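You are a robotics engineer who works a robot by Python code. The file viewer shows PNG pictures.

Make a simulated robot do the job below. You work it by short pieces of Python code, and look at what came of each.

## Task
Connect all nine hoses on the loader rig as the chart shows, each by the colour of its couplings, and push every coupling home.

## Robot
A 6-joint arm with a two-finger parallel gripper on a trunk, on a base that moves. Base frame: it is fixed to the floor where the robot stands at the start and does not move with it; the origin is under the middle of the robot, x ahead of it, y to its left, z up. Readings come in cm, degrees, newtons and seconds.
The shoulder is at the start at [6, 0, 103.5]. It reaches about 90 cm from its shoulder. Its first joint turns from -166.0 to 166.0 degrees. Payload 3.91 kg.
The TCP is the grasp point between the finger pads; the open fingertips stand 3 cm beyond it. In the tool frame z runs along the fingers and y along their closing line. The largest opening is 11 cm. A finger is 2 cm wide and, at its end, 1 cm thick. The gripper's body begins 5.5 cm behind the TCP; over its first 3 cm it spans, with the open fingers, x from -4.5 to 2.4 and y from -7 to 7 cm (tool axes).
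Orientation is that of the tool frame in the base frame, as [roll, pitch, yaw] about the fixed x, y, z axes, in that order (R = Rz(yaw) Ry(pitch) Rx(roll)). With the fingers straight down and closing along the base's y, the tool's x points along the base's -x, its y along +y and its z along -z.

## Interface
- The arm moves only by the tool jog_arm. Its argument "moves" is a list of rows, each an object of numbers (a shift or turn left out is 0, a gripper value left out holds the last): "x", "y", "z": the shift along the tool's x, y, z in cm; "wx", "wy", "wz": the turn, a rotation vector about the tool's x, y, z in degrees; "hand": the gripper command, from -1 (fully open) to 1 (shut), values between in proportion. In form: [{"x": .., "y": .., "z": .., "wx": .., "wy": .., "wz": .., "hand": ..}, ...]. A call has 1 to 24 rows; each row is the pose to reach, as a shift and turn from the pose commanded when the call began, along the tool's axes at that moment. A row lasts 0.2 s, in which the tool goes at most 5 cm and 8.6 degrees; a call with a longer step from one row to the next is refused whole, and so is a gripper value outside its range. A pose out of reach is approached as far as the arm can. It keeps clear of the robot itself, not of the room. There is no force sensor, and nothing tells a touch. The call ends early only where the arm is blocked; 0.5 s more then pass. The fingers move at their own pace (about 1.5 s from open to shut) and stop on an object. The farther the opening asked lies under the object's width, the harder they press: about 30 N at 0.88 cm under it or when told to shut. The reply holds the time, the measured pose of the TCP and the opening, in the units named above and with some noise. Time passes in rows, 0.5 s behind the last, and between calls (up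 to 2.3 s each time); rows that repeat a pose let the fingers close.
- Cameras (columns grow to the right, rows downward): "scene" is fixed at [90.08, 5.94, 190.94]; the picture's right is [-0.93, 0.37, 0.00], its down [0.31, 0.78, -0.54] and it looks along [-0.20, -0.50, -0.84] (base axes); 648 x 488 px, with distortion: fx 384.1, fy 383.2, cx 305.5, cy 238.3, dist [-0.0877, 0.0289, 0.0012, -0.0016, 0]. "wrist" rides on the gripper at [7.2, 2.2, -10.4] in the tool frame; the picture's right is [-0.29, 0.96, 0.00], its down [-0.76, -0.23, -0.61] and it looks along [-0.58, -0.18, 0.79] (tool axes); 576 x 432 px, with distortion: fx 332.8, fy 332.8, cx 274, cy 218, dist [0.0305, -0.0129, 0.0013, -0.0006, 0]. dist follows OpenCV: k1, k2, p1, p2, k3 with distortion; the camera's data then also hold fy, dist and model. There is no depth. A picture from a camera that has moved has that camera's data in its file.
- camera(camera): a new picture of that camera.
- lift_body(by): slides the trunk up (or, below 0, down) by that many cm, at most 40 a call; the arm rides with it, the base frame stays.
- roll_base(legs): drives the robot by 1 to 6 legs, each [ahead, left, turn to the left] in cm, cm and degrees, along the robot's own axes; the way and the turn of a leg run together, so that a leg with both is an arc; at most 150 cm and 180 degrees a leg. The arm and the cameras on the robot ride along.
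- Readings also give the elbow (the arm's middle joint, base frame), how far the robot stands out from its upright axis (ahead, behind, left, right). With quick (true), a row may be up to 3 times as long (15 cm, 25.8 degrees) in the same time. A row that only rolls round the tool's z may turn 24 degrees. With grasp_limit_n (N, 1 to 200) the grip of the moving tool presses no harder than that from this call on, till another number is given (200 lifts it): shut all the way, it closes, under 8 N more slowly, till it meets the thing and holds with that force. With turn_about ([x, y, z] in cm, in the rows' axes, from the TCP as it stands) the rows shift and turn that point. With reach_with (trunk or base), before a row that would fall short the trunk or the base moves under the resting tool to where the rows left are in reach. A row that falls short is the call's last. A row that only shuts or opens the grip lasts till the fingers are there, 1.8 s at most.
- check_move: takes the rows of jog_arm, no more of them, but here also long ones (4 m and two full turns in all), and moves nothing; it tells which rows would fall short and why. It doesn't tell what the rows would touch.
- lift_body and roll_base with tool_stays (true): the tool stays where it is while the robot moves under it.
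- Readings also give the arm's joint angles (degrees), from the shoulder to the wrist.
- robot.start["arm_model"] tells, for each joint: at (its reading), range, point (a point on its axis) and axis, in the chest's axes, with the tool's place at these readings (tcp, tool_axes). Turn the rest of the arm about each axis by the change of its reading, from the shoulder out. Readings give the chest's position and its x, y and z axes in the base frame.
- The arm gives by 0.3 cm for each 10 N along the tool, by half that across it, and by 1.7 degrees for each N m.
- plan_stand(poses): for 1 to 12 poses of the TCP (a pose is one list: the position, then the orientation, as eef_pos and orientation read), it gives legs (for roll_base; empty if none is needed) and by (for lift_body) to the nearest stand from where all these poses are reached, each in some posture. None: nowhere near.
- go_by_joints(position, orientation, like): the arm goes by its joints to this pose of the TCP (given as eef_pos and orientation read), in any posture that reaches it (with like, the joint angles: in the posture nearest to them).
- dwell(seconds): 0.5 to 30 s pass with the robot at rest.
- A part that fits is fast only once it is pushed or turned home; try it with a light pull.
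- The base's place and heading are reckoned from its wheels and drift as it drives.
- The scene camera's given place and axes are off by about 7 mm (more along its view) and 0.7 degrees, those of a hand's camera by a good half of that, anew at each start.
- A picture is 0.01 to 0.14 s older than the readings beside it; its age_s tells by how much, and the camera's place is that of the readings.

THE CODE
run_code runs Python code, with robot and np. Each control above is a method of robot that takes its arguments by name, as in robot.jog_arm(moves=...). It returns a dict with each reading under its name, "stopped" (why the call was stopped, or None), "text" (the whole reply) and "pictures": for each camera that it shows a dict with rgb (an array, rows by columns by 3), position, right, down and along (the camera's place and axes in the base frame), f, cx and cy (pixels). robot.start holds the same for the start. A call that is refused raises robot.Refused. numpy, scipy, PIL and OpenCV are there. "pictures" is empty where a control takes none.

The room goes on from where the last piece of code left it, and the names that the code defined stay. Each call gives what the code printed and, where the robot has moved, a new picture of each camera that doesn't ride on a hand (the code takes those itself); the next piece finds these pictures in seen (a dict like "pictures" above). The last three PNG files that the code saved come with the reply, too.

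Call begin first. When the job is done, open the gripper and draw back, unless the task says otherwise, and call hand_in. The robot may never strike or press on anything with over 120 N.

Request:
begin()

```text
The code runs in /workdir/runs/start0.
time_s: 0.0
eef_pos: [19.63, -34.56, 119.06]
orientation: [180.0, 0.0, 179.9]
finger_gap: 11.01
joint angles: [68.6, 10.1, 0.0, 75.4, 0.0, 94.4, -68.5]
elbow: [7.3, -2.99, 139.98]
trunk travel left (down, up): [-47.5, 11.5]
robot x, y, heading: [0.46, -0.18, -0.1]
stands out: [29.6, 29.6, 29.6, 41.6]
chest position: [0.0, 0.04, 103.49]
chest axes: [[1.0, 0.0, 0.0], [0.0, 1.0, 0.0002], [0.0, -0.0002, 1.0]]
at 0 s; pictures: scene
```

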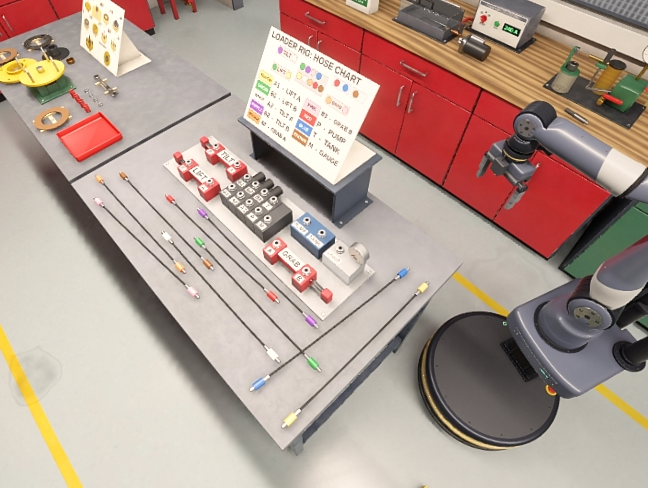

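```python
import pprint
from PIL import Image
s=robot.start
for k,v in s.items():
    if k!='pictures': print(k, ':', v)
p=s['pictures']['scene']
print({k:v for k,v in p.items() if k!='rgb'})
im=Image.fromarray(p['rgb'])
im.crop((60,0,480,460)).resize((1260,1380),Image.LANCZOS).save('a.png')
r=robot.camera(camera='wrist')
print(r['text'])
w=r['pictures']['wrist']
print({k:v for k,v in w.items() if k!='rgb'})
Image.fromarray(w['rgb']).save('w.png')
```

```text
stopped : None
text : time_s: 0.0
eef_pos: [19.63, -34.56, 119.06]
orientation: [180.0, 0.0, 179.9]
finger_gap: 11.01
joint angles: [68.6, 10.1, 0.0, 75.4, 0.0, 94.4, -68.5]
elbow: [7.3, -2.99, 139.98]
trunk travel left (down, up): [-47.5, 11.5]
robot x, y, heading: [0.46, -0.18, -0.1]
stands out: [29.6, 29.6, 29.6, 41.6]
chest position: [0.0, 0.04, 103.49]
chest axes: [[1.0, 0.0, 0.0], [0.0, 1.0, 0.0002], [0.0, -0.0002, 1.0]]
time_s : 0.0
eef_pos : [19.63, -34.56, 119.06]
orientation : [180.0, 0.0, 179.9]
finger_gap : 11.01
joint angles : [68.6, 10.1, 0.0, 75.4, 0.0, 94.4, -68.5]
elbow : [7.3, -2.99, 139.98]
trunk travel left (down, up) : [-47.5, 11.5]
robot x, y, heading : [0.46, -0.18, -0.1]
stands out : [29.6, 29.6, 29.6, 41.6]
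chest position : [0.0, 0.04, 103.49]
chest axes : [[1.0, 0.0, 0.0], [0.0, 1.0, 0.0002], [0.0, -0.0002, 1.0]]
arm_model : {'at': [68.59, 10.12, 0.0, 75.42, -0.04, 94.43, -68.51], 'range': [[-164.0, 164.0], [-84.0, 118.0], [0.0, 0.0], [2.0, 152.0], [-164.0, 164.0], [-115.0, 115.0], [-172.0, 172.0]], 'point': [[6.0, 0.01, -16.55], [6.0, 0.02, 0.02], [6.71, -1.77, 10.77], [7.26, -3.18, 36.38], [11.26, -13.38, 34.23], [19.58, -34.58, 36.01], [19.57, -34.59, 29.01]], 'axis': [[0.0, -0.0002, -1.0], [0.931, 0.3651, -0.0001], [0.0, 0.0, 0.0], [0.931, 0.3651, -0.0001], [0.364, -0.9281, 0.078], [0.931, 0.365, -0.0008], [-0.0005, -0.001, -1.0]], 'slides': [False, False, False, False, False, False, False], 'tcp': [19.57, -34.6, 15.51], 'tool_axes': [[-1.0, 0.0014, 0.0005], [0.0014, 1.0, -0.001], [-0.0005, -0.001, -1.0]]}
{'position': array([ 90.08,   5.94, 190.94]), 'right': array([-0.9291,  0.3698,  0.    ]), 'down': array([ 0.311 ,  0.7812, -0.5413]), 'along': array([-0.2002, -0.5029, -0.8408]), 'f': 384.1, 'cx': 305.5, 'cy': 238.3, 'fy': 383.2, 'dist': array([-0.0877,  0.0289,  0.0012, -0.0016,  0.    ]), 'model': 'radial', 'age_s': 0.069}
taken
{'position': array([ 12.37, -32.46, 129.49]), 'right': array([ 0.2899,  0.9571, -0.0011]), 'down': array([ 0.7594, -0.2293,  0.6088]), 'along': array([ 0.5825, -0.1774, -0.7932]), 'f': 332.8, 'cx': 274.0, 'cy': 218.0, 'fy': 332.8, 'dist': array([ 0.0305, -0.0129,  0.0013, -0.0006,  0.    ]), 'model': 'radial', 'age_s': 0.045}
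at 0 s; pictures: a.png, w.png
```

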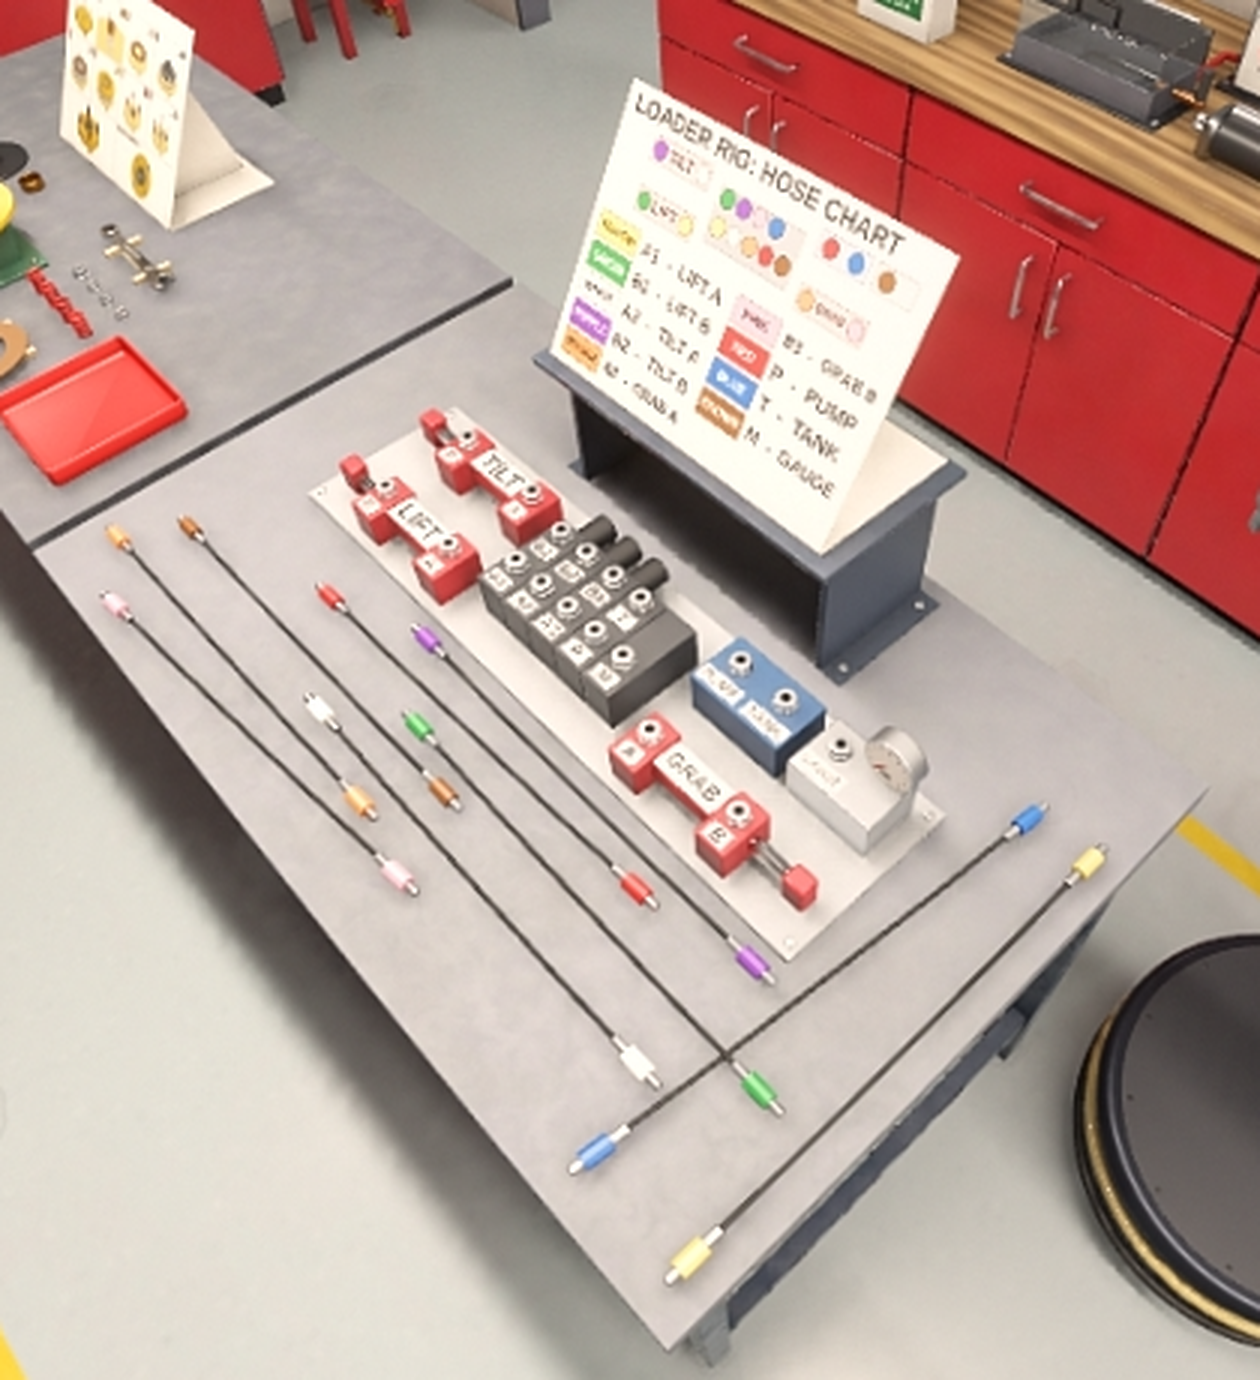

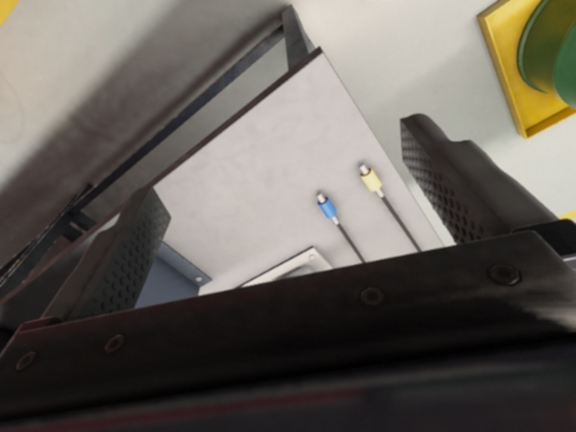

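```python
import cv2, numpy as np
from scipy.spatial.transform import Rotation as Rot
np.set_printoptions(precision=2, suppress=True, linewidth=150)
def K(p): return np.array([[p['f'],0,p['cx']],[0,p.get('fy',p['f']),p['cy']],[0,0,1.]])
def camR(p):
    M=np.array([p['right'],p['down'],p['along']]).T
    u,_,vt=np.linalg.svd(M); return u@vt
def ray(p,u,v):
    n=cv2.undistortPointsIter(np.array([[[u,v]]],float),K(p),np.array(p['dist'],float),None,None,(3,50,1e-9))[0,0]
    d=camR(p)@np.array([n[0],n[1],1.]); return np.array(p['position'],float),d/np.linalg.norm(d)
def onz(p,u,v,z):
    o,d=ray(p,u,v); return o+d*(z-o[2])/d[2]
def proj(p,X):
    X=np.atleast_2d(np.array(X,float)); Xc=(X-p['position'])@camR(p)
    uv,_=cv2.projectPoints(Xc,np.zeros(3),np.zeros(3),K(p),np.array(p['dist'],float)); return uv[:,0]
def tri(obs):
    A=np.zeros((3,3));b=np.zeros(3);rs=[]
    for p,u,v in obs:
        o,d=ray(p,u,v);M=np.eye(3)-np.outer(d,d);A+=M;b+=M@o;rs.append((o,M))
    X=np.linalg.solve(A,b); return X,[round(float(np.linalg.norm(M@(X-o))),2) for o,M in rs]
S0=s['pictures']['scene']; W0=w
print(tri([(S0,463,263),(W0,320,48)]))
print(tri([(S0,403,273),(W0,327,207)]))
print(tri([(S0,423,288),(W0,371,181)]))
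print(tri([(S0,375,272),(W0,313,247)]))
```

```text
(array([ 21.83, -29.75,  85.6 ]), [0.12, 0.12])
(array([ 42.88, -33.16,  88.25]), [0.2, 0.2])
(array([ 39.97, -26.33,  88.6 ]), [0.14, 0.14])
(array([ 50.52, -36.93,  87.93]), [0.33, 0.33])
at 0 s; pictures: none, as the robot has not moved
```

```python
from PIL import ImageDraw
def ortho(p,z,x0,x1,y0,y1,sc=10,grid=10):
    xs=np.arange(x0,x1,1/sc); ys=np.arange(y1,y0,-1/sc)
    X,Y=np.meshgrid(xs,ys)
    P=np.stack([X.ravel(),Y.ravel(),np.full(X.size,z)],1)
    Xc=(P-p['position'])@camR(p)
    x=Xc[:,0]/Xc[:,2];y=Xc[:,1]/Xc[:,2];r2=x*x+y*y
    k1,k2,p1,p2,k3=p['dist']
    f=1+k1*r2+k2*r2*r2
    xd=x*f+2*p1*x*y+p2*(r2+2*x*x); yd=y*f+p1*(r2+2*y*y)+2*p2*x*y
    u=(p['f']*xd+p['cx']); v=(p['fy']*yd+p['cy'])
    bad=(Xc[:,2]<=0)|(r2>2.5); u[bad]=-10
    out=cv2.remap(p['rgb'],u.reshape(X.shape).astype('f4'),v.reshape(X.shape).astype('f4'),cv2.INTER_CUBIC)
    im=Image.fromarray(out); d=ImageDraw.Draw(im,'RGBA')
    if grid:
        for gx in np.arange(np.ceil(x0/grid)*grid,x1,grid):
            d.line([((gx-x0)*sc,0),((gx-x0)*sc,im.size[1])],fill=(0,255,255,70)); d.text(((gx-x0)*sc+2,2),'%g'%gx,fill=(0,0,255,255))
        for gy in np.arange(np.ceil(y0/grid)*grid,y1,grid):
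            d.line([(0,(y1-gy)*sc),(im.size[0],(y1-gy)*sc)],fill=(0,255,255,70)); d.text((2,(y1-gy)*sc+2),'%g'%gy,fill=(0,0,255,255))
    return im
ortho(S0,87,0,150,-150,20,sc=8).save('a.png')
for q in [(463,263),(283,449),(72,183),(231,96)]: print(onz(S0,*q,86.5))
```

```text
[ 22.46 -29.55  86.5 ]
[92.82 -1.84 86.5 ]
[ 136.1  -110.99   86.5 ]
[  67.96 -136.86   86.5 ]
at 0 s; pictures: a.png
```

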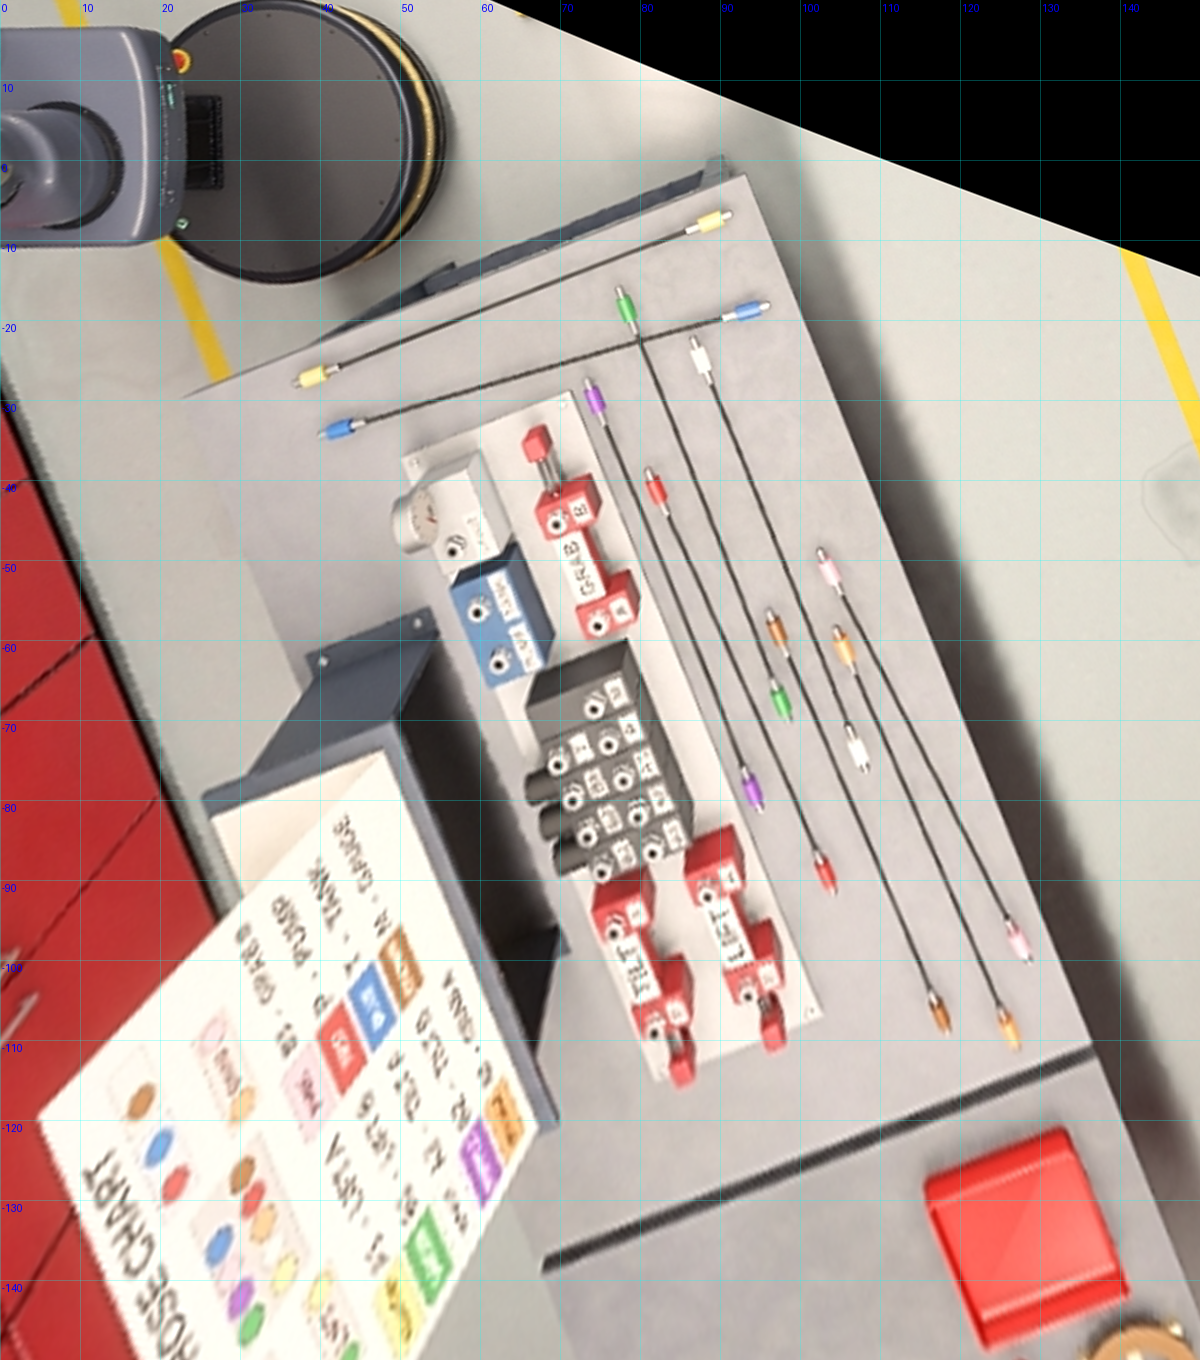

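```python
ortho(S0,0,-60,260,-200,120,sc=3.5,grid=20).save('a.png')
for q in [(478,15),(524,137),(576,110),(0,20),(570,215)]: print(q,onz(W0,*q,0))
Image.fromarray(S0['rgb']).crop((420,80,648,460)).resize((912,1520),Image.LANCZOS).save('b.png')
```

```text
(478, 15) [45.83 27.81  0.  ]
(524, 137) [96.94 48.53  0.  ]
(576, 110) [90.63 65.97  0.  ]
(0, 20) [   1.41 -124.52    0.  ]
(570, 215) [146.54  75.01   0.  ]
at 0 s; pictures: a.png, b.png
```

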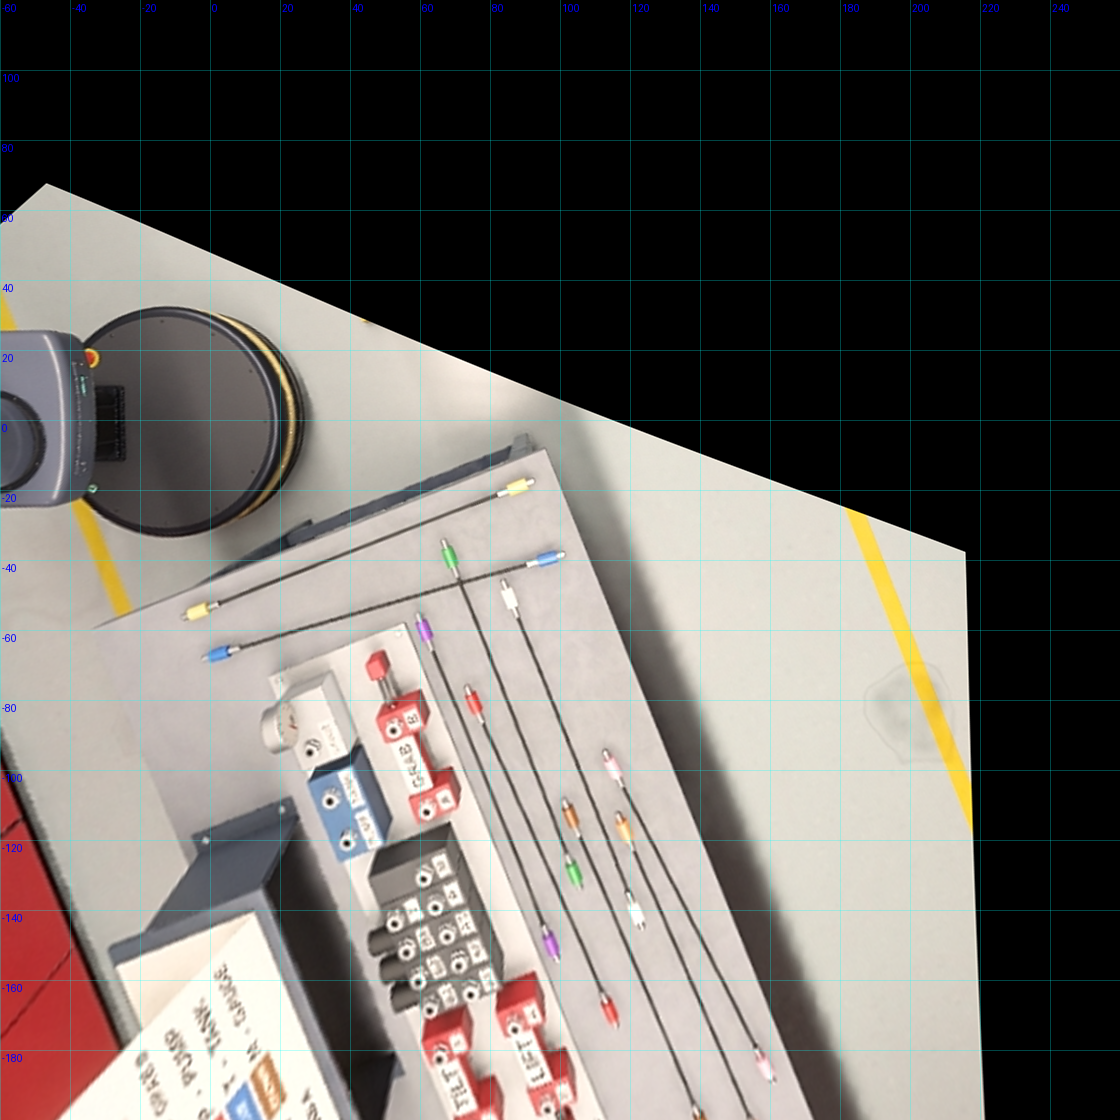

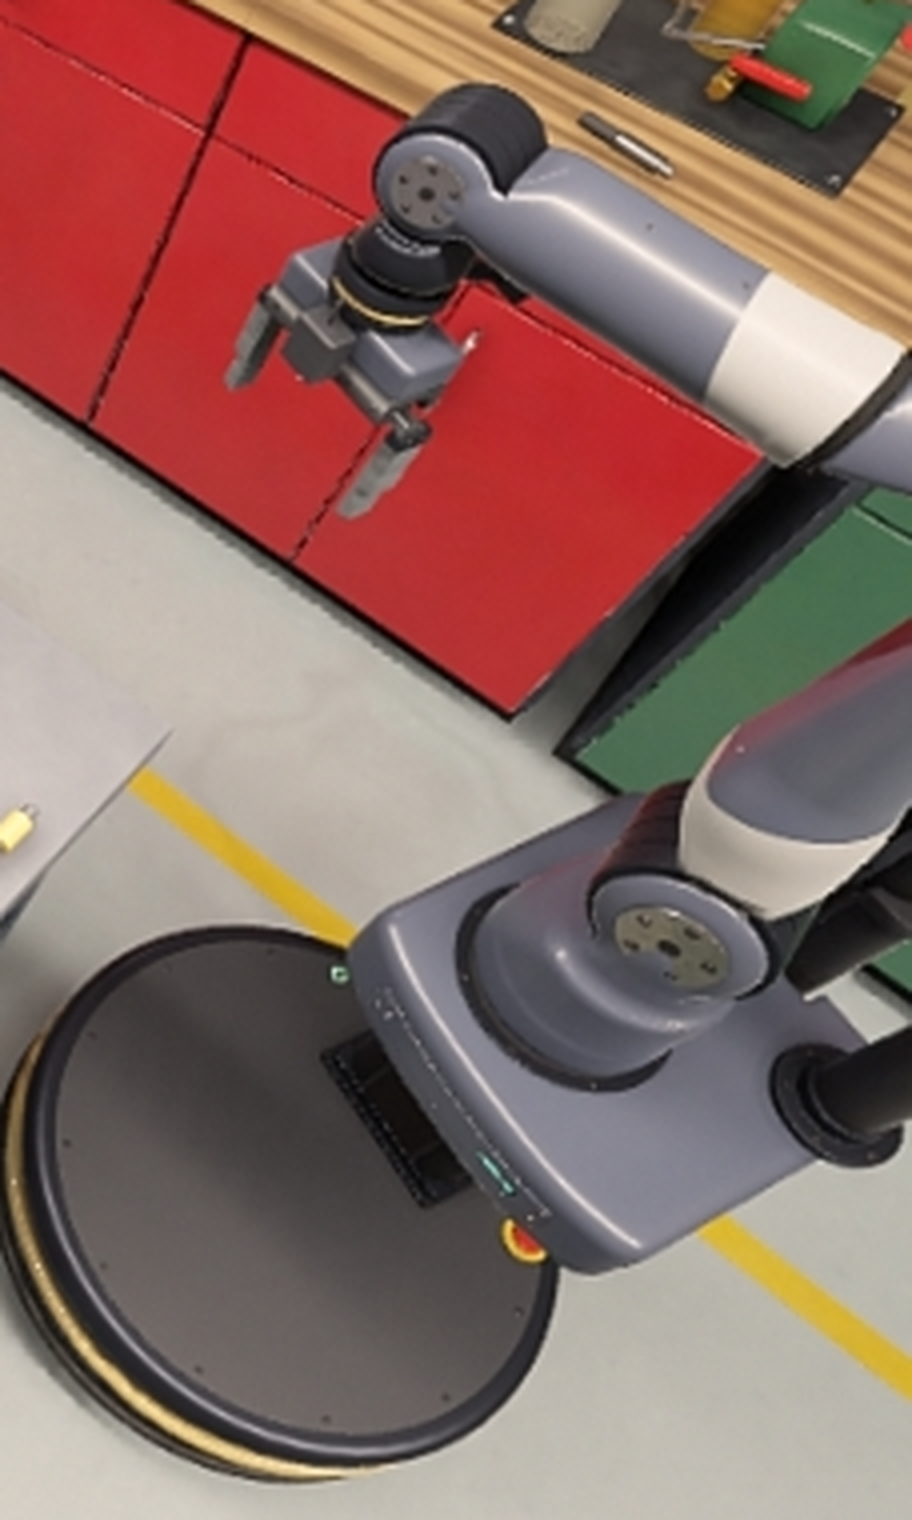

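```python
AM=s['arm_model']; IDX=[0,1,3,4,5,6]
AX=np.array([AM['axis'][i] for i in IDX],float); AX/=np.linalg.norm(AX,axis=1)[:,None]
PT=np.array([AM['point'][i] for i in IDX],float); Q0=np.array([AM['at'][i] for i in IDX]); QR=np.array([AM['range'][i] for i in IDX])
TCP0=np.array(AM['tcp']); 
u_,_,vt_=np.linalg.svd(np.array(AM['tool_axes']).T); RT0=u_@vt_
def fk(q,full=False):
    R=np.eye(3);t=np.zeros(3);pts=[];axs=[]
    for i in range(6):
        pts.append(R@PT[i]+t);axs.append(R@AX[i])
        Ri=Rot.from_rotvec(AX[i]*np.radians(q[i]-Q0[i])).as_matrix()
        t=R@(PT[i]-Ri@PT[i])+t; R=R@Ri
    if full: return R@TCP0+t,R@RT0,np.array(pts),np.array(axs)
    return R@TCP0+t,R@RT0
def ik(p,R,q):
    q=np.array(q,float)
    for it in range(60):
        pp,RR,pts,axs=fk(q,True)
        e=np.r_[p-pp,20*Rot.from_matrix(R@RR.T).as_rotvec()]
        if np.linalg.norm(e)<0.01: return q,True
        J=np.vstack([np.cross(axs,pp-pts).T,20*axs.T])
        dq=np.degrees(np.linalg.solve(J.T@J+0.05*np.eye(6),J.T@e))
        q+=dq*min(1,20/np.abs(dq).max())
    return q,False
ST={}
def upd(r):
    for k in r:
        if k not in('pictures',): ST[k]=r[k]
    return r
upd(s)
def rpy2R(o): return Rot.from_euler('xyz',o,degrees=True).as_matrix()
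def R2rpy(R): return Rot.from_matrix(R).as_euler('xyz',degrees=True)
def cur(): return np.array(ST['eef_pos'],float),rpy2R(ST['orientation'])
def qcur(): return np.array(ST['joint angles'])[IDX]
def chest(): return np.array(ST['chest position'],float),np.array(ST['chest axes'],float).T
def st(): print('t',ST['time_s'],'pos',ST['eef_pos'],'rpy',ST['orientation'],'gap',ST['finger_gap'],'q',qcur(),'stop',ST.get('stopped'))
def toolR(az,tilt,up=True):
    # tool z leans from straight down by tilt toward azimuth az; up: camera side leads (on top)
    a=np.radians(az);t=np.radians(tilt);h=np.array([np.cos(a),np.sin(a),0]);Z=np.array([0,0,1.])
    z=np.sin(t)*h-np.cos(t)*Z; x=np.cos(t)*h+np.sin(t)*Z
    if not up: x=-x
    return np.array([x,np.cross(z,x),z]).T
def snap(name=None,scale=1):
    w=robot.camera(camera='wrist')['pictures']['wrist']
    w['tcp'],w['R']=cur()
    if name: Image.fromarray(w['rgb']).resize((int(576*scale),int(432*scale)),Image.LANCZOS).save(name)
    return w
def tile(ims,name,cols=2):
    ims=[Image.fromarray(i) if isinstance(i,np.ndarray) else i for i in ims]
    W=max(i.size[0] for i in ims);H=max(i.size[1] for i in ims);rows=(len(ims)+cols-1)//cols
    o=Image.new('RGB',(W*cols,H*rows))
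    for k,i in enumerate(ims): o.paste(i,(W*(k%cols),H*(k//cols)))
    o.save(name)
cp,cR=chest()
for az in [-60,-30,0,30,60,90,120]:
    for aq in [az-25,az+25]:
        R=toolR(az,75); wr=np.array([6+30*np.cos(np.radians(aq)),30*np.sin(np.radians(aq)),145]); p=wr+20.5*R[:,2]
        print(az,aq,p,ik(cR.T@(p-cp),cR.T@R,[-aq,10,60,0,40,170 if aq>az else -170]))
print(robot.check_move(moves=[{'z':-10}])['text'])
```

```text
-60 -85 [ 18.52 -47.03 139.69] (array([  85.01,   -0.45,   76.62,   41.57,   37.99, -221.83]), True)
-60 -35 [ 40.48 -34.36 139.69] (array([ 35.09,  -0.48,  76.65, -41.44,  37.93, 221.71]), True)
-30 -55 [ 40.36 -34.48 139.69] (array([  55.06,   -0.46,   76.63,   41.62,   38.03, -221.88]), True)
-30 -5 [ 53.03 -12.52 139.69] (array([  5.11,  -0.52,  76.68, -41.42,  37.93, 221.68]), True)
0 -25 [ 52.99 -12.68 139.69] (array([  25.1 ,   -0.5 ,   76.66,   41.66,   38.05, -221.92]), True)
0 25 [ 52.99  12.68 139.69] (array([-24.9 ,  -0.56,  76.72, -41.42,  37.93, 221.69]), True)
30 5 [ 53.03  12.52 139.69] (array([  -4.89,   -0.54,   76.7 ,   41.67,   38.06, -221.93]), True)
30 55 [ 40.36  34.48 139.69] (array([-54.94,  -0.6 ,  76.75, -41.46,  37.96, 221.73]), True)
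60 35 [ 40.48  34.36 139.69] (array([ -34.91,   -0.58,   76.73,   41.64,   38.05, -221.9 ]), True)
60 85 [ 18.52  47.03 139.69] (array([-84.99,  -0.61,  76.76, -41.52,  37.99, 221.78]), True)
90 65 [ 18.68  46.99 139.69] (array([ -64.95,   -0.61,   76.76,   41.59,   38.03, -221.85]), True)
90 115 [ -6.68  46.99 139.69] (array([-115.04,   -0.6 ,   76.76,  -41.58,   38.03,  221.85]), True)
120 95 [ -6.52  47.03 139.69] (array([ -95.  ,   -0.62,   76.76,   41.53,   38.  , -221.79]), True)
120 145 [-28.48  34.36 139.69] (array([-145.08,   -0.57,   76.73,  -41.63,   38.05,  221.9 ]), True)
every row is in reach
at 0 s; pictures: scene
```

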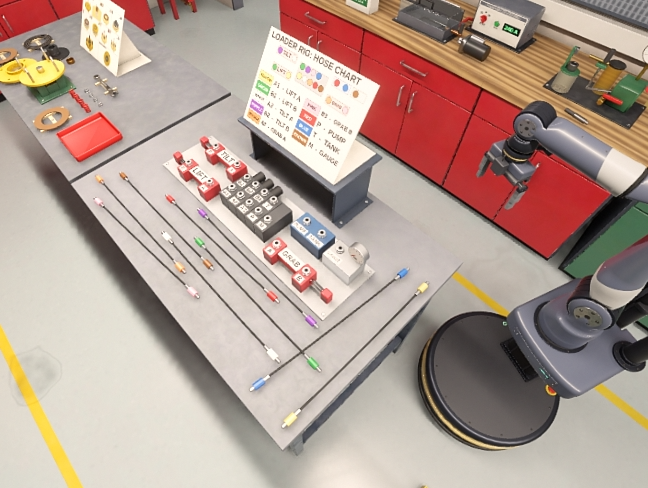

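```python
def rows_for(poses,base=None):
    p0,R0=base if base is not None else cur()
    rows=[]
    for ps in poses:
        d=R0.T@(ps[0]-p0); wv=np.degrees(Rot.from_matrix(R0.T@ps[1]).as_rotvec())
        row=dict(x=d[0],y=d[1],z=d[2],wx=wv[0],wy=wv[1],wz=wv[2])
        if len(ps)>2 and ps[2] is not None: row['hand']=ps[2]
        rows.append({k:round(float(v),4) for k,v in row.items()})
    return rows
def interp(pa,Ra,pb,Rb,ds=3.0,da=6.0,about=np.zeros(3)):
    rv=Rot.from_matrix(Ra.T@Rb).as_rotvec()
    a=pa+Ra@about;b=pb+Rb@about
    n=int(max(1,np.ceil(max(np.linalg.norm(pb-pa),np.linalg.norm(b-a))/ds-1e-6),np.ceil(np.degrees(np.linalg.norm(rv))/da-1e-6)))
    out=[]
    for i in range(1,n+1):
        R=Ra@Rot.from_rotvec(rv*i/n).as_matrix(); out.append((a+(b-a)*i/n-R@about,R))
    return out
def runposes(poses,**kw):
    for i in range(0,len(poses),24):
        ch=poses[i:i+24]
        r=upd(robot.jog_arm(moves=rows_for(ch),**kw))
        p,R=cur(); e=np.linalg.norm(p-ch[-1][0]); ea=np.degrees(Rot.from_matrix(R.T@ch[-1][1]).magnitude())
        if r['stopped'] or e>1.0 or ea>3:
            print('MOVE PROBLEM',r['stopped'],e,ea); print(r['text']); raise RuntimeError('move')
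    return r
def moveto(p,R=None,ds=3.0,da=6.0,about=np.zeros(3),**kw):
    pa,Ra=cur()
    if R is None: R=Ra
    return runposes(interp(pa,Ra,np.array(p,float),R,ds,da,about),**kw)
def fkw(q):
    cp,cR=chest(); p,R=fk(q); return cp+cR@p,cR@R
def ikw(p,R,q=None):
    cp,cR=chest(); return ik(cR.T@(np.array(p,float)-cp),cR.T@R,qcur() if q is None else q)
def movej(q,ds=3.8,da=7):
    qa=qcur(); q=np.array(q,float); n=1
    while True:
        ps=[fkw(qa+(q-qa)*i/n) for i in range(n+1)]
        if all(np.linalg.norm(a[0]-b[0])<ds and np.degrees(Rot.from_matrix(a[1].T@b[1]).magnitude())<da for a,b in zip(ps,ps[1:])): break
        n+=max(1,n//6)
    return runposes(ps[1:])
print(fkw([0,0,65,0,75,0])[0], R2rpy(fkw([0,0,65,0,75,0])[1]))
movej([68,0,65,0,75,0]); st()
LK=[]
for j1 in [68,25,-20,-65,-105]:
    movej([j1,0,65,0,75,0]); st(); LK.append(snap())
tile([np.ascontiguousarray(k['rgb'][::-1,::-1]) for k in LK],'a.png',3)
```

```text
[ 47.9    0.06 135.69] [-180.   40. -180.]
t 2.9 pos [21.68, -38.84, 135.56] rpy [179.8, 39.9, 111.8] gap 11.01 q [68.3 -0.1 65.2  0.4 74.9 -0.2] stop None
t 3.4 pos [21.54, -38.62, 135.56] rpy [-179.8, 40.3, 112.1] gap 11.01 q [68.  -0.5 65.6 -0.1 74.5  0. ] stop None
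t 5.7 pos [44.09, -18.01, 135.82] rpy [-179.9, 39.6, 155.5] gap 11.01 q [25.3  0.7 63.9  0.4 75.8 -0.6] stop None
t 8.4 pos [45.82, 14.77, 135.72] rpy [-179.7, 40.2, -160.0] gap 11.01 q [-20.8   0.8  64.   -0.9  75.1   0.9] stop None
t 10.7 pos [23.72, 37.82, 136.03] rpy [-179.9, 40.0, -115.0] gap 11.01 q [-64.7  -0.2  64.5   0.1  75.8  -0.2] stop None
MOVE PROBLEM None 12.05706462428938 17.53736682945371
time_s: 12.1
eef_pos: [7.2, 41.89, 135.71]
orientation: [179.9, 40.0, -92.6]
finger_gap: 11.01
joint angles: [-88.5, 0.0, 0.0, 65.0, -0.6, 75.1, 1.0]
elbow: [6.12, -2.86, 139.85]
out of reach, approached as far as the arm can: row 5 (row 5: the arm would meet the robot's body; short by 1.7 cm and 2.0 degrees)
joints allow a turn about the tool's z of: [170.0, -170.0]
trunk travel left (down, up): [-47.5, 11.5]
robot x, y, heading: [0.46, -0.18, -0.1]
stands out: [29.6, 29.6, 44.9, 29.6]
chest position: [0.05, 0.06, 103.45]
chest axes: [[1.0, 0.0, 0.0002], [0.0, 1.0, -0.0009], [-0.0002, 0.0009, 1.0]]
Traceback (most recent call last):
  File "code6", line 46, in <module>
    movej([j1,0,65,0,75,0]); st(); LK.append(snap())
    ~~~~~^^^^^^^^^^^^^^^^^^
  File "code6", line 41, in movej
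    return runposes(ps[1:])
  File "code6", line 25, in runposes
    print('MOVE PROBLEM',r['stopped'],e,ea); print(r['text']); raise RuntimeError('move')
                                                               ^^^^^^^^^^^^^^^^^^^^^^^^^^
RuntimeError: move
at 12 s; pictures: scene
```

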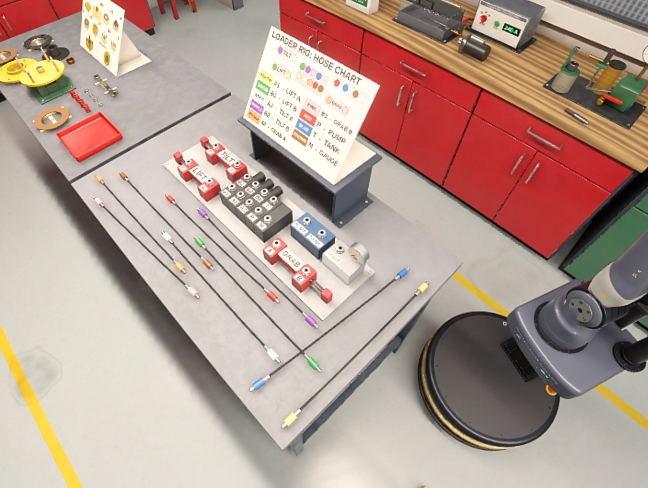

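```python
LK.append(snap())
tile([np.ascontiguousarray(k['rgb'][::-1,::-1]) for k in LK],'a.png',3)
```

```text
at 12 s; pictures: a.png
```

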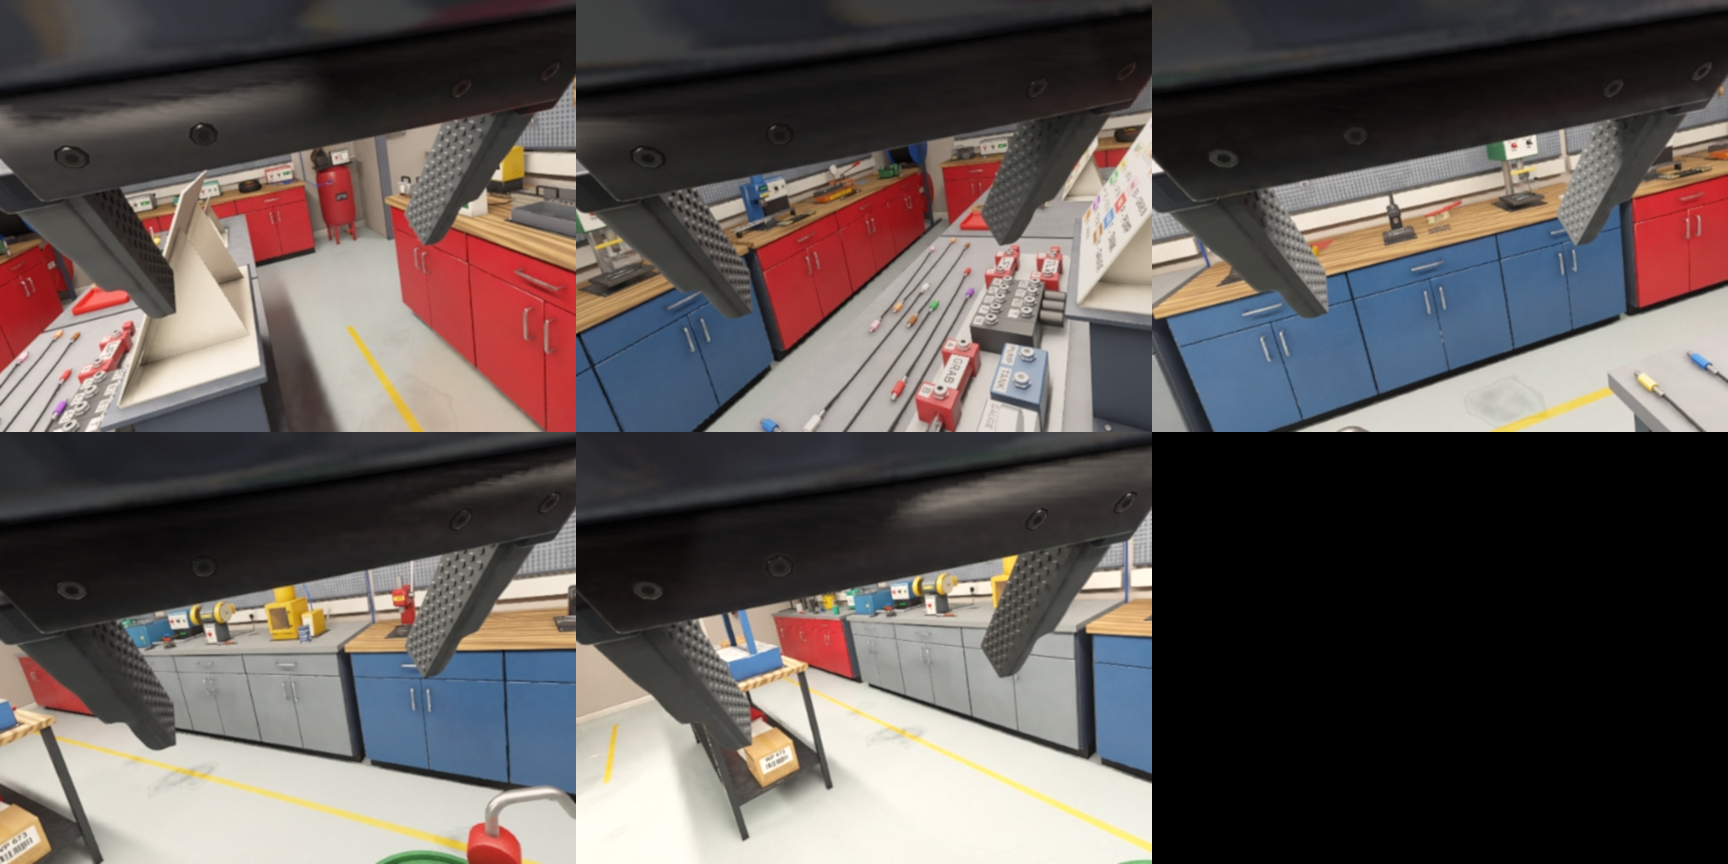

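```python
LK2=[]
for j1,j5 in [(-80,105),(-55,105),(-25,105),(0,100)]:
    movej([j1,-10,80,0,j5-15,0]); st(); LK2.append(snap())
tile([np.ascontiguousarray(k['rgb'][::-1,::-1]) for k in LK2],'a.png',2)
tile([ortho(k,0,-80,260,-80,260,sc=2,grid=20) for k in LK2[:3]+LK[3:5]+LK[2:3]],'b.png',3)
```

```text
t 13.5 pos [11.55, 29.96, 127.8] rpy [-179.8, 20.0, -99.4] gap 11.01 q [-79.3 -10.2  80.7   0.2  89.4  -1.1] stop None
t 14.8 pos [23.48, 24.85, 128.33] rpy [-179.9, 19.9, -125.4] gap 11.01 q [-54.7  -9.9  79.7   0.   90.3   0.2] stop None
t 16.4 pos [33.69, 12.99, 128.35] rpy [-180.0, 19.8, -154.9] gap 11.01 q [-25.2  -9.5  79.5  -0.1  90.1   0.1] stop None
t 18.3 pos [38.25, 0.3, 128.38] rpy [-179.9, 25.0, -179.6] gap 11.01 q [-0.4 -9.9 80.8 -0.2 84.   0.2] stop None
at 18 s; pictures: scene, a.png
```

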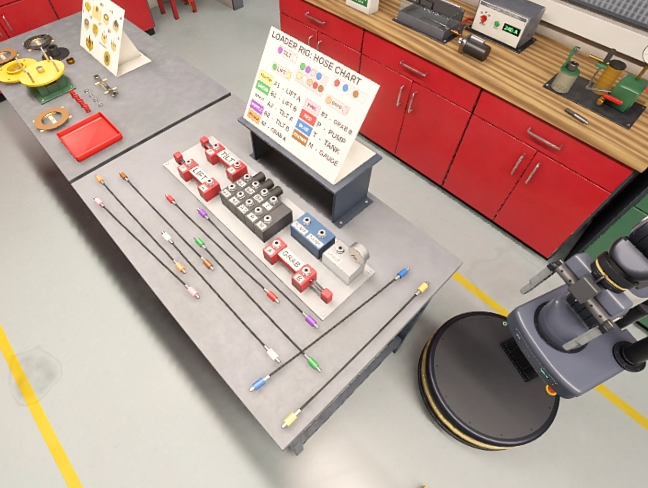

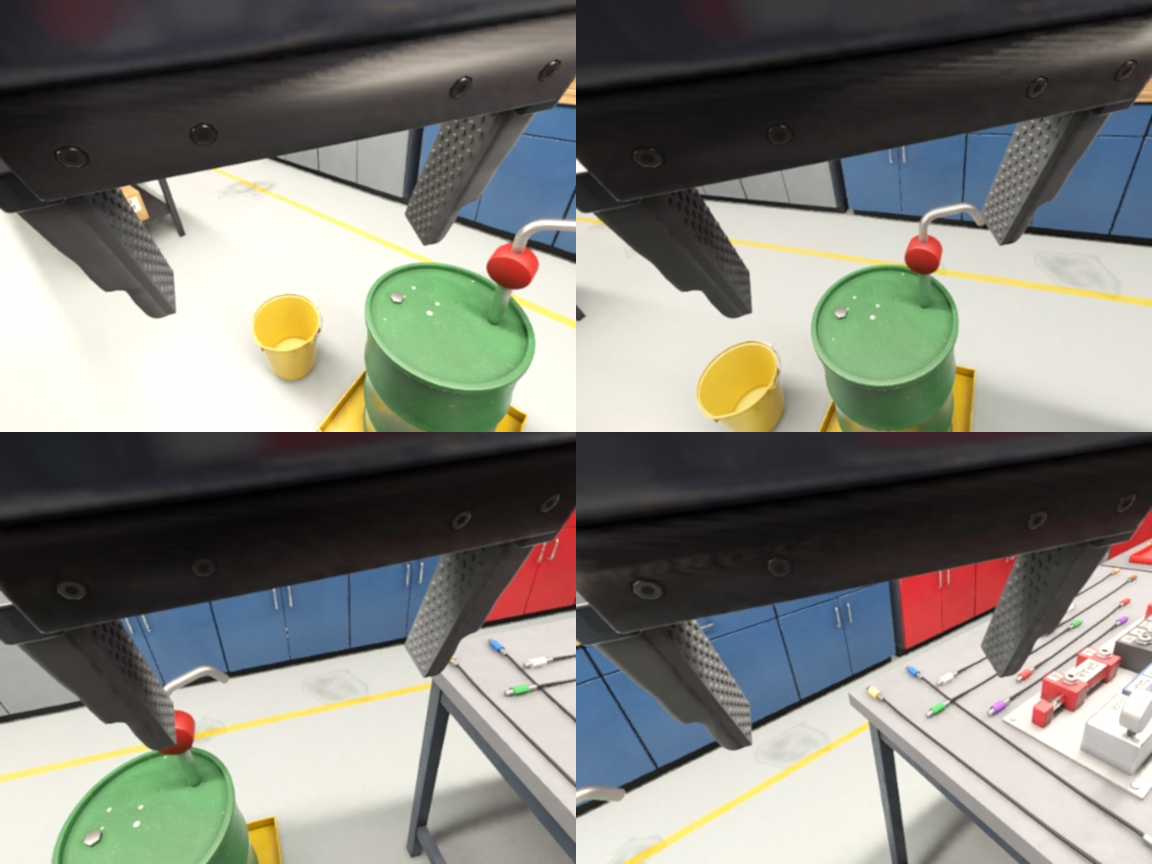

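View /workdir/runs/start0/b.png

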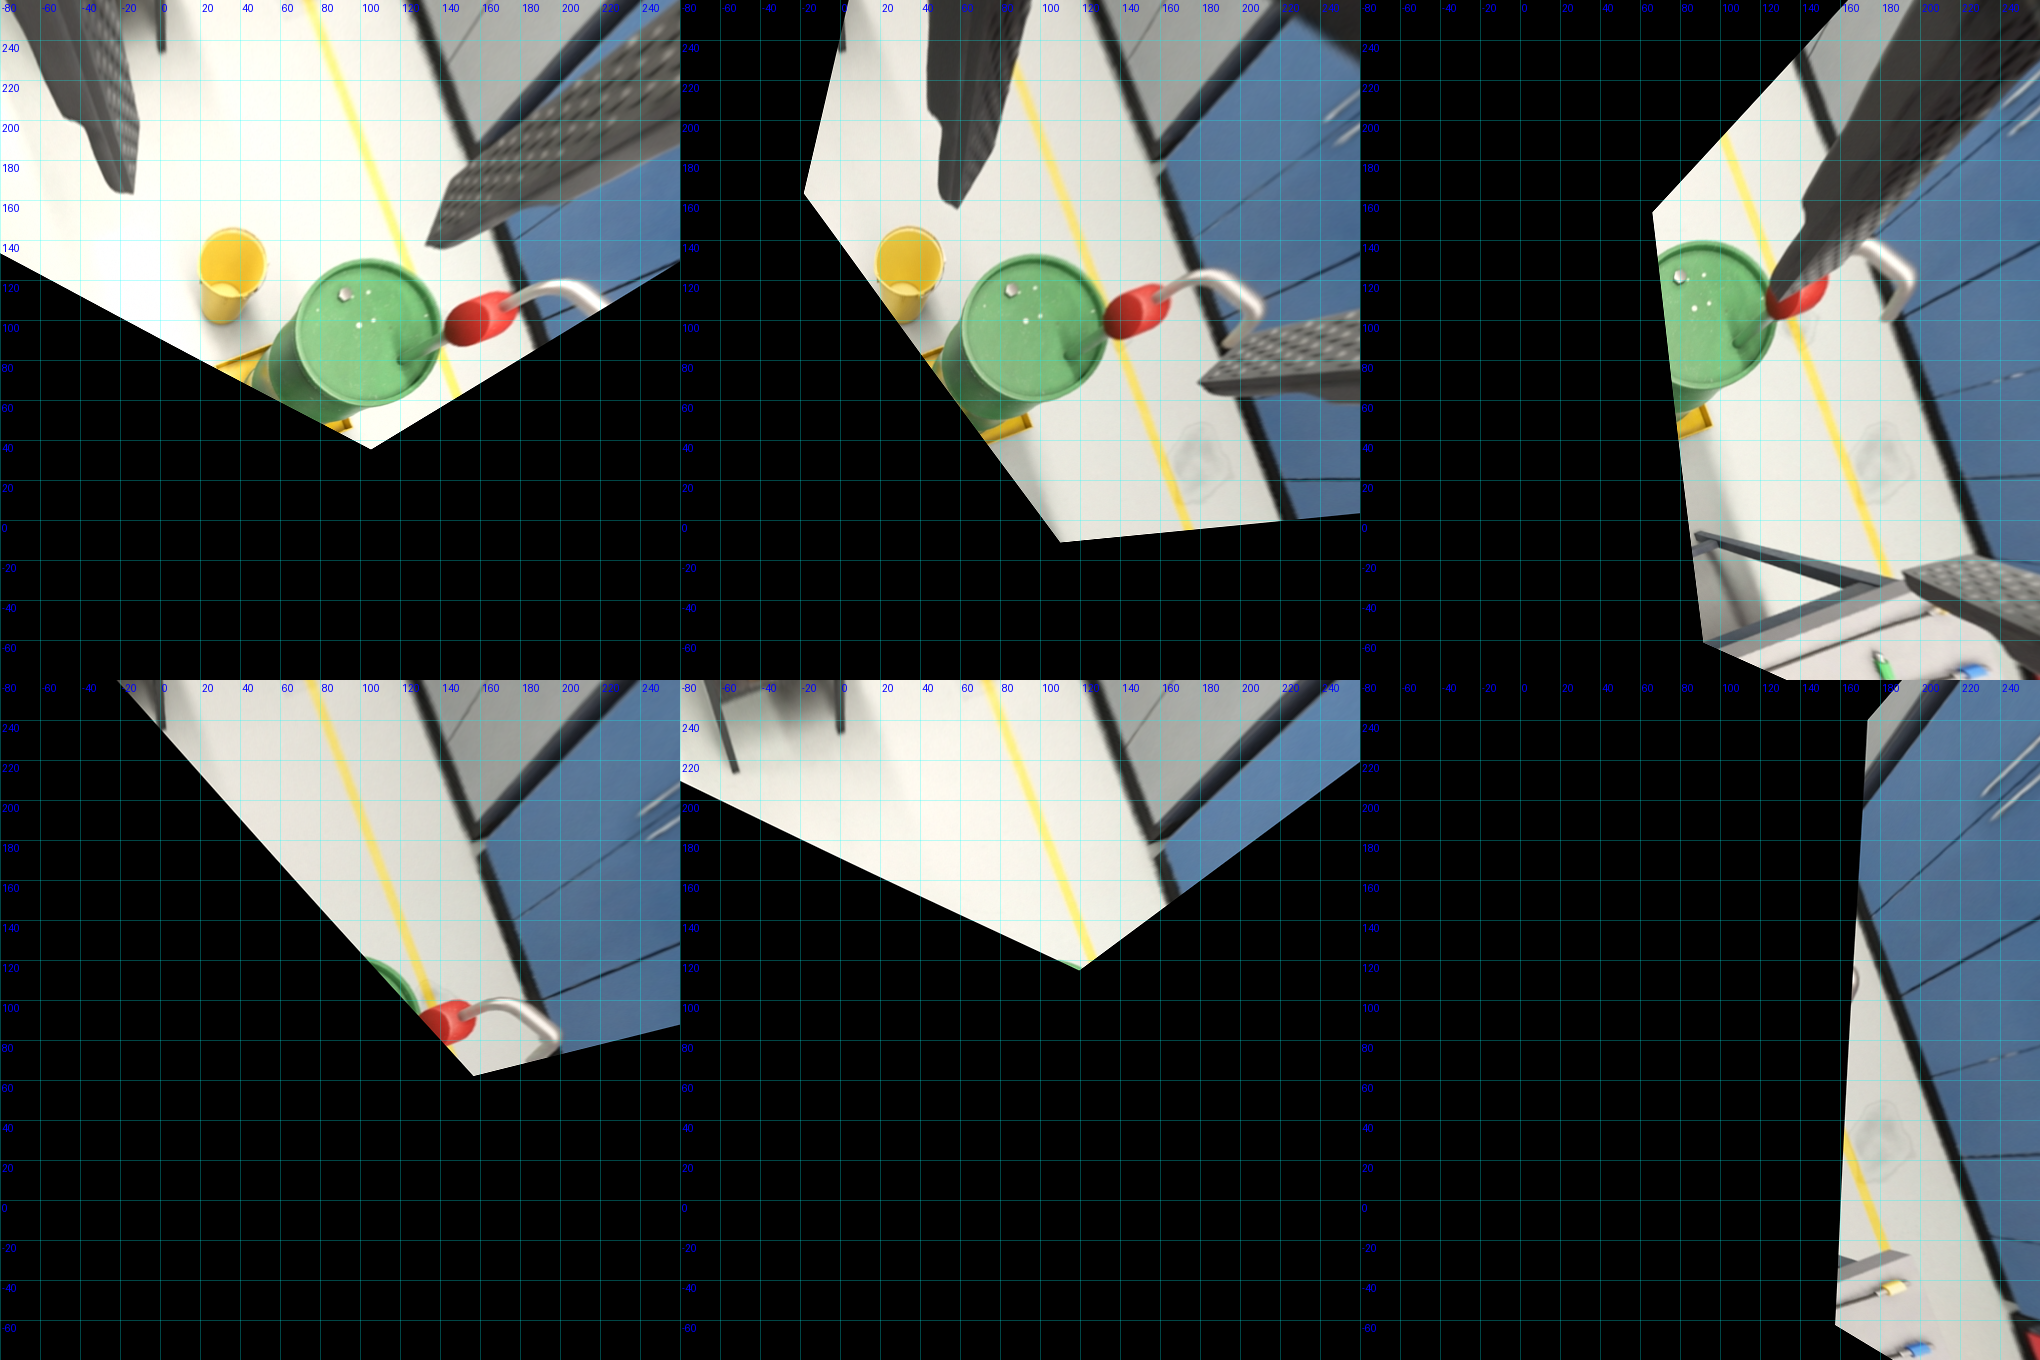

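```python
movej([0,-15,85,0,108,0]); st()
r=upd(robot.roll_base(legs=[[0,0,111.6]])); print(r['text'])
k1=snap()
movej([0,-15,85,0,85,0]); k2=snap()
tile([np.ascontiguousarray(k['rgb'][::-1,::-1]) for k in (k1,k2)]+[ortho(k,0,-150,130,-20,190,sc=2,grid=20) for k in (k1,k2)],'a.png',2)
```

```text
t 19.7 pos [27.02, 0.07, 126.19] rpy [180.0, 2.1, 179.7] gap 11.01 q [ -0.1 -14.8  84.5   0.1 108.2   0.4] stop None
time_s: 24.5
eef_pos: [-9.25, 25.36, 126.26]
orientation: [-180.0, 2.1, -70.4]
finger_gap: 11.01
joint angles: [-0.1, -14.7, 0.0, 84.5, 0.1, 108.2, 0.4]
elbow: [1.92, -5.78, 137.76]
trunk travel left (down, up): [-47.5, 11.5]
robot x, y, heading: [0.12, 0.11, 109.7]
stands out: [31.4, 29.6, 29.6, 29.6]
chest position: [-0.07, -0.06, 103.51]
chest axes: [[-0.3397, 0.9405, 0.0002], [-0.9405, -0.3397, -0.0004], [-0.0003, -0.0004, 1.0]]
at 26 s; pictures: scene, a.png
```

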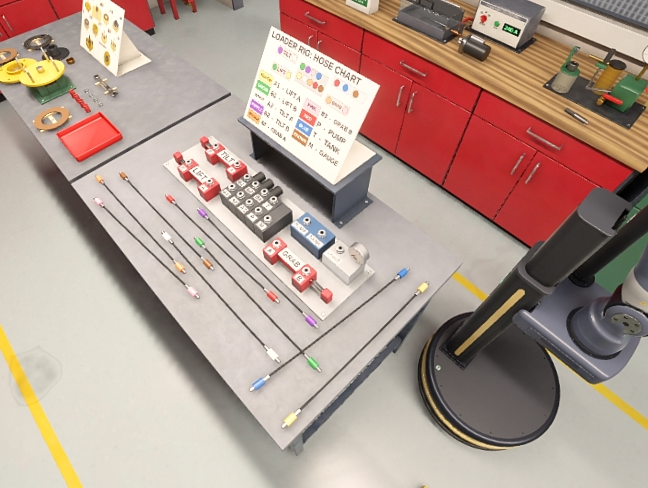

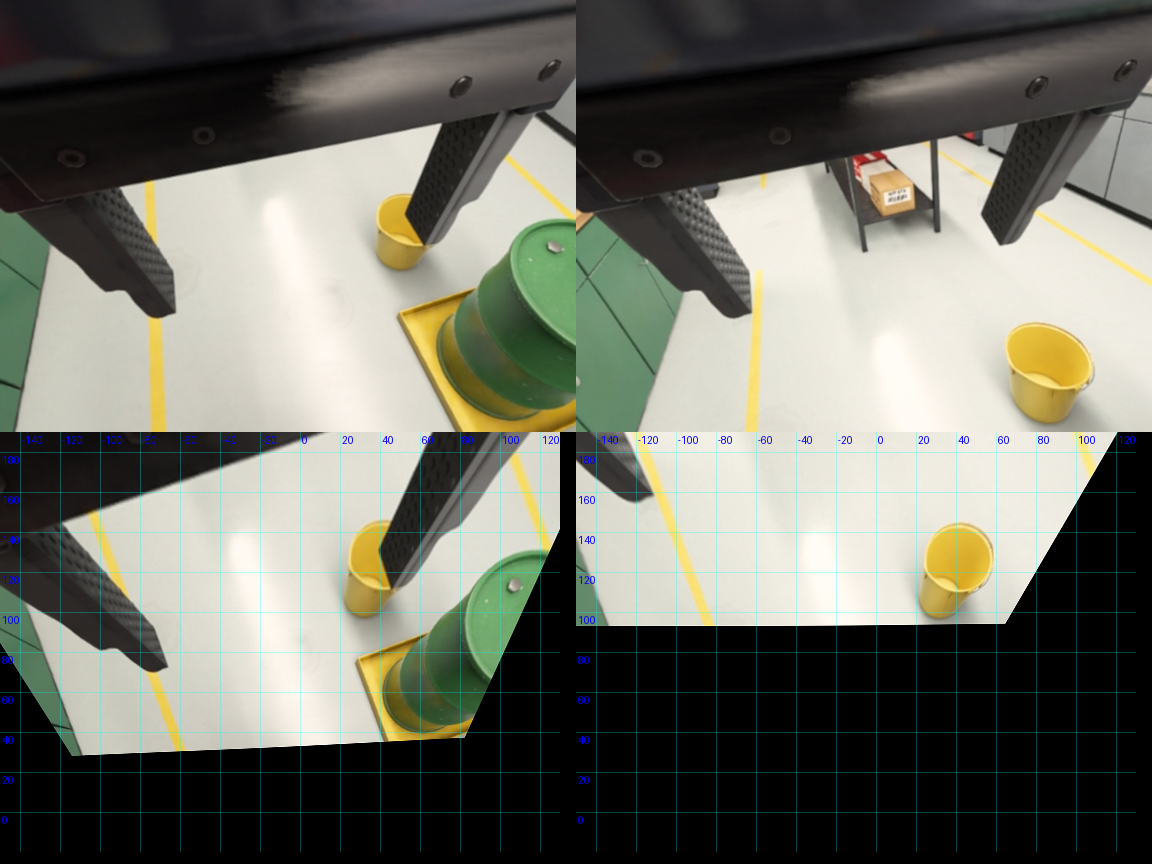

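```python
movej([0,-15,85,0,100,0])
r=upd(robot.roll_base(legs=[[150,0,0],[0,0,-88]])); print(r['text'])
k1=snap()
tile([np.ascontiguousarray(k1['rgb'][::-1,::-1]),ortho(k1,0,-80,220,40,260,sc=2,grid=20)],'a.png',2)
```

```text
time_s: 37.8
eef_pos: [-25.1, 152.11, 126.37]
orientation: [-179.8, 10.2, -155.2]
finger_gap: 11.01
joint angles: [0.2, -15.0, 0.0, 85.1, -0.1, 99.8, -0.5]
elbow: [-57.84, 137.01, 138.1]
trunk travel left (down, up): [-47.5, 11.5]
robot x, y, heading: [-52.27, 139.73, 24.6]
stands out: [33.2, 29.6, 29.6, 29.6]
chest position: [-52.27, 139.8, 103.45]
chest axes: [[0.9099, 0.4148, 0.0002], [-0.4148, 0.9099, -0.0004], [-0.0003, 0.0003, 1.0]]
at 38 s; pictures: scene, a.png
```

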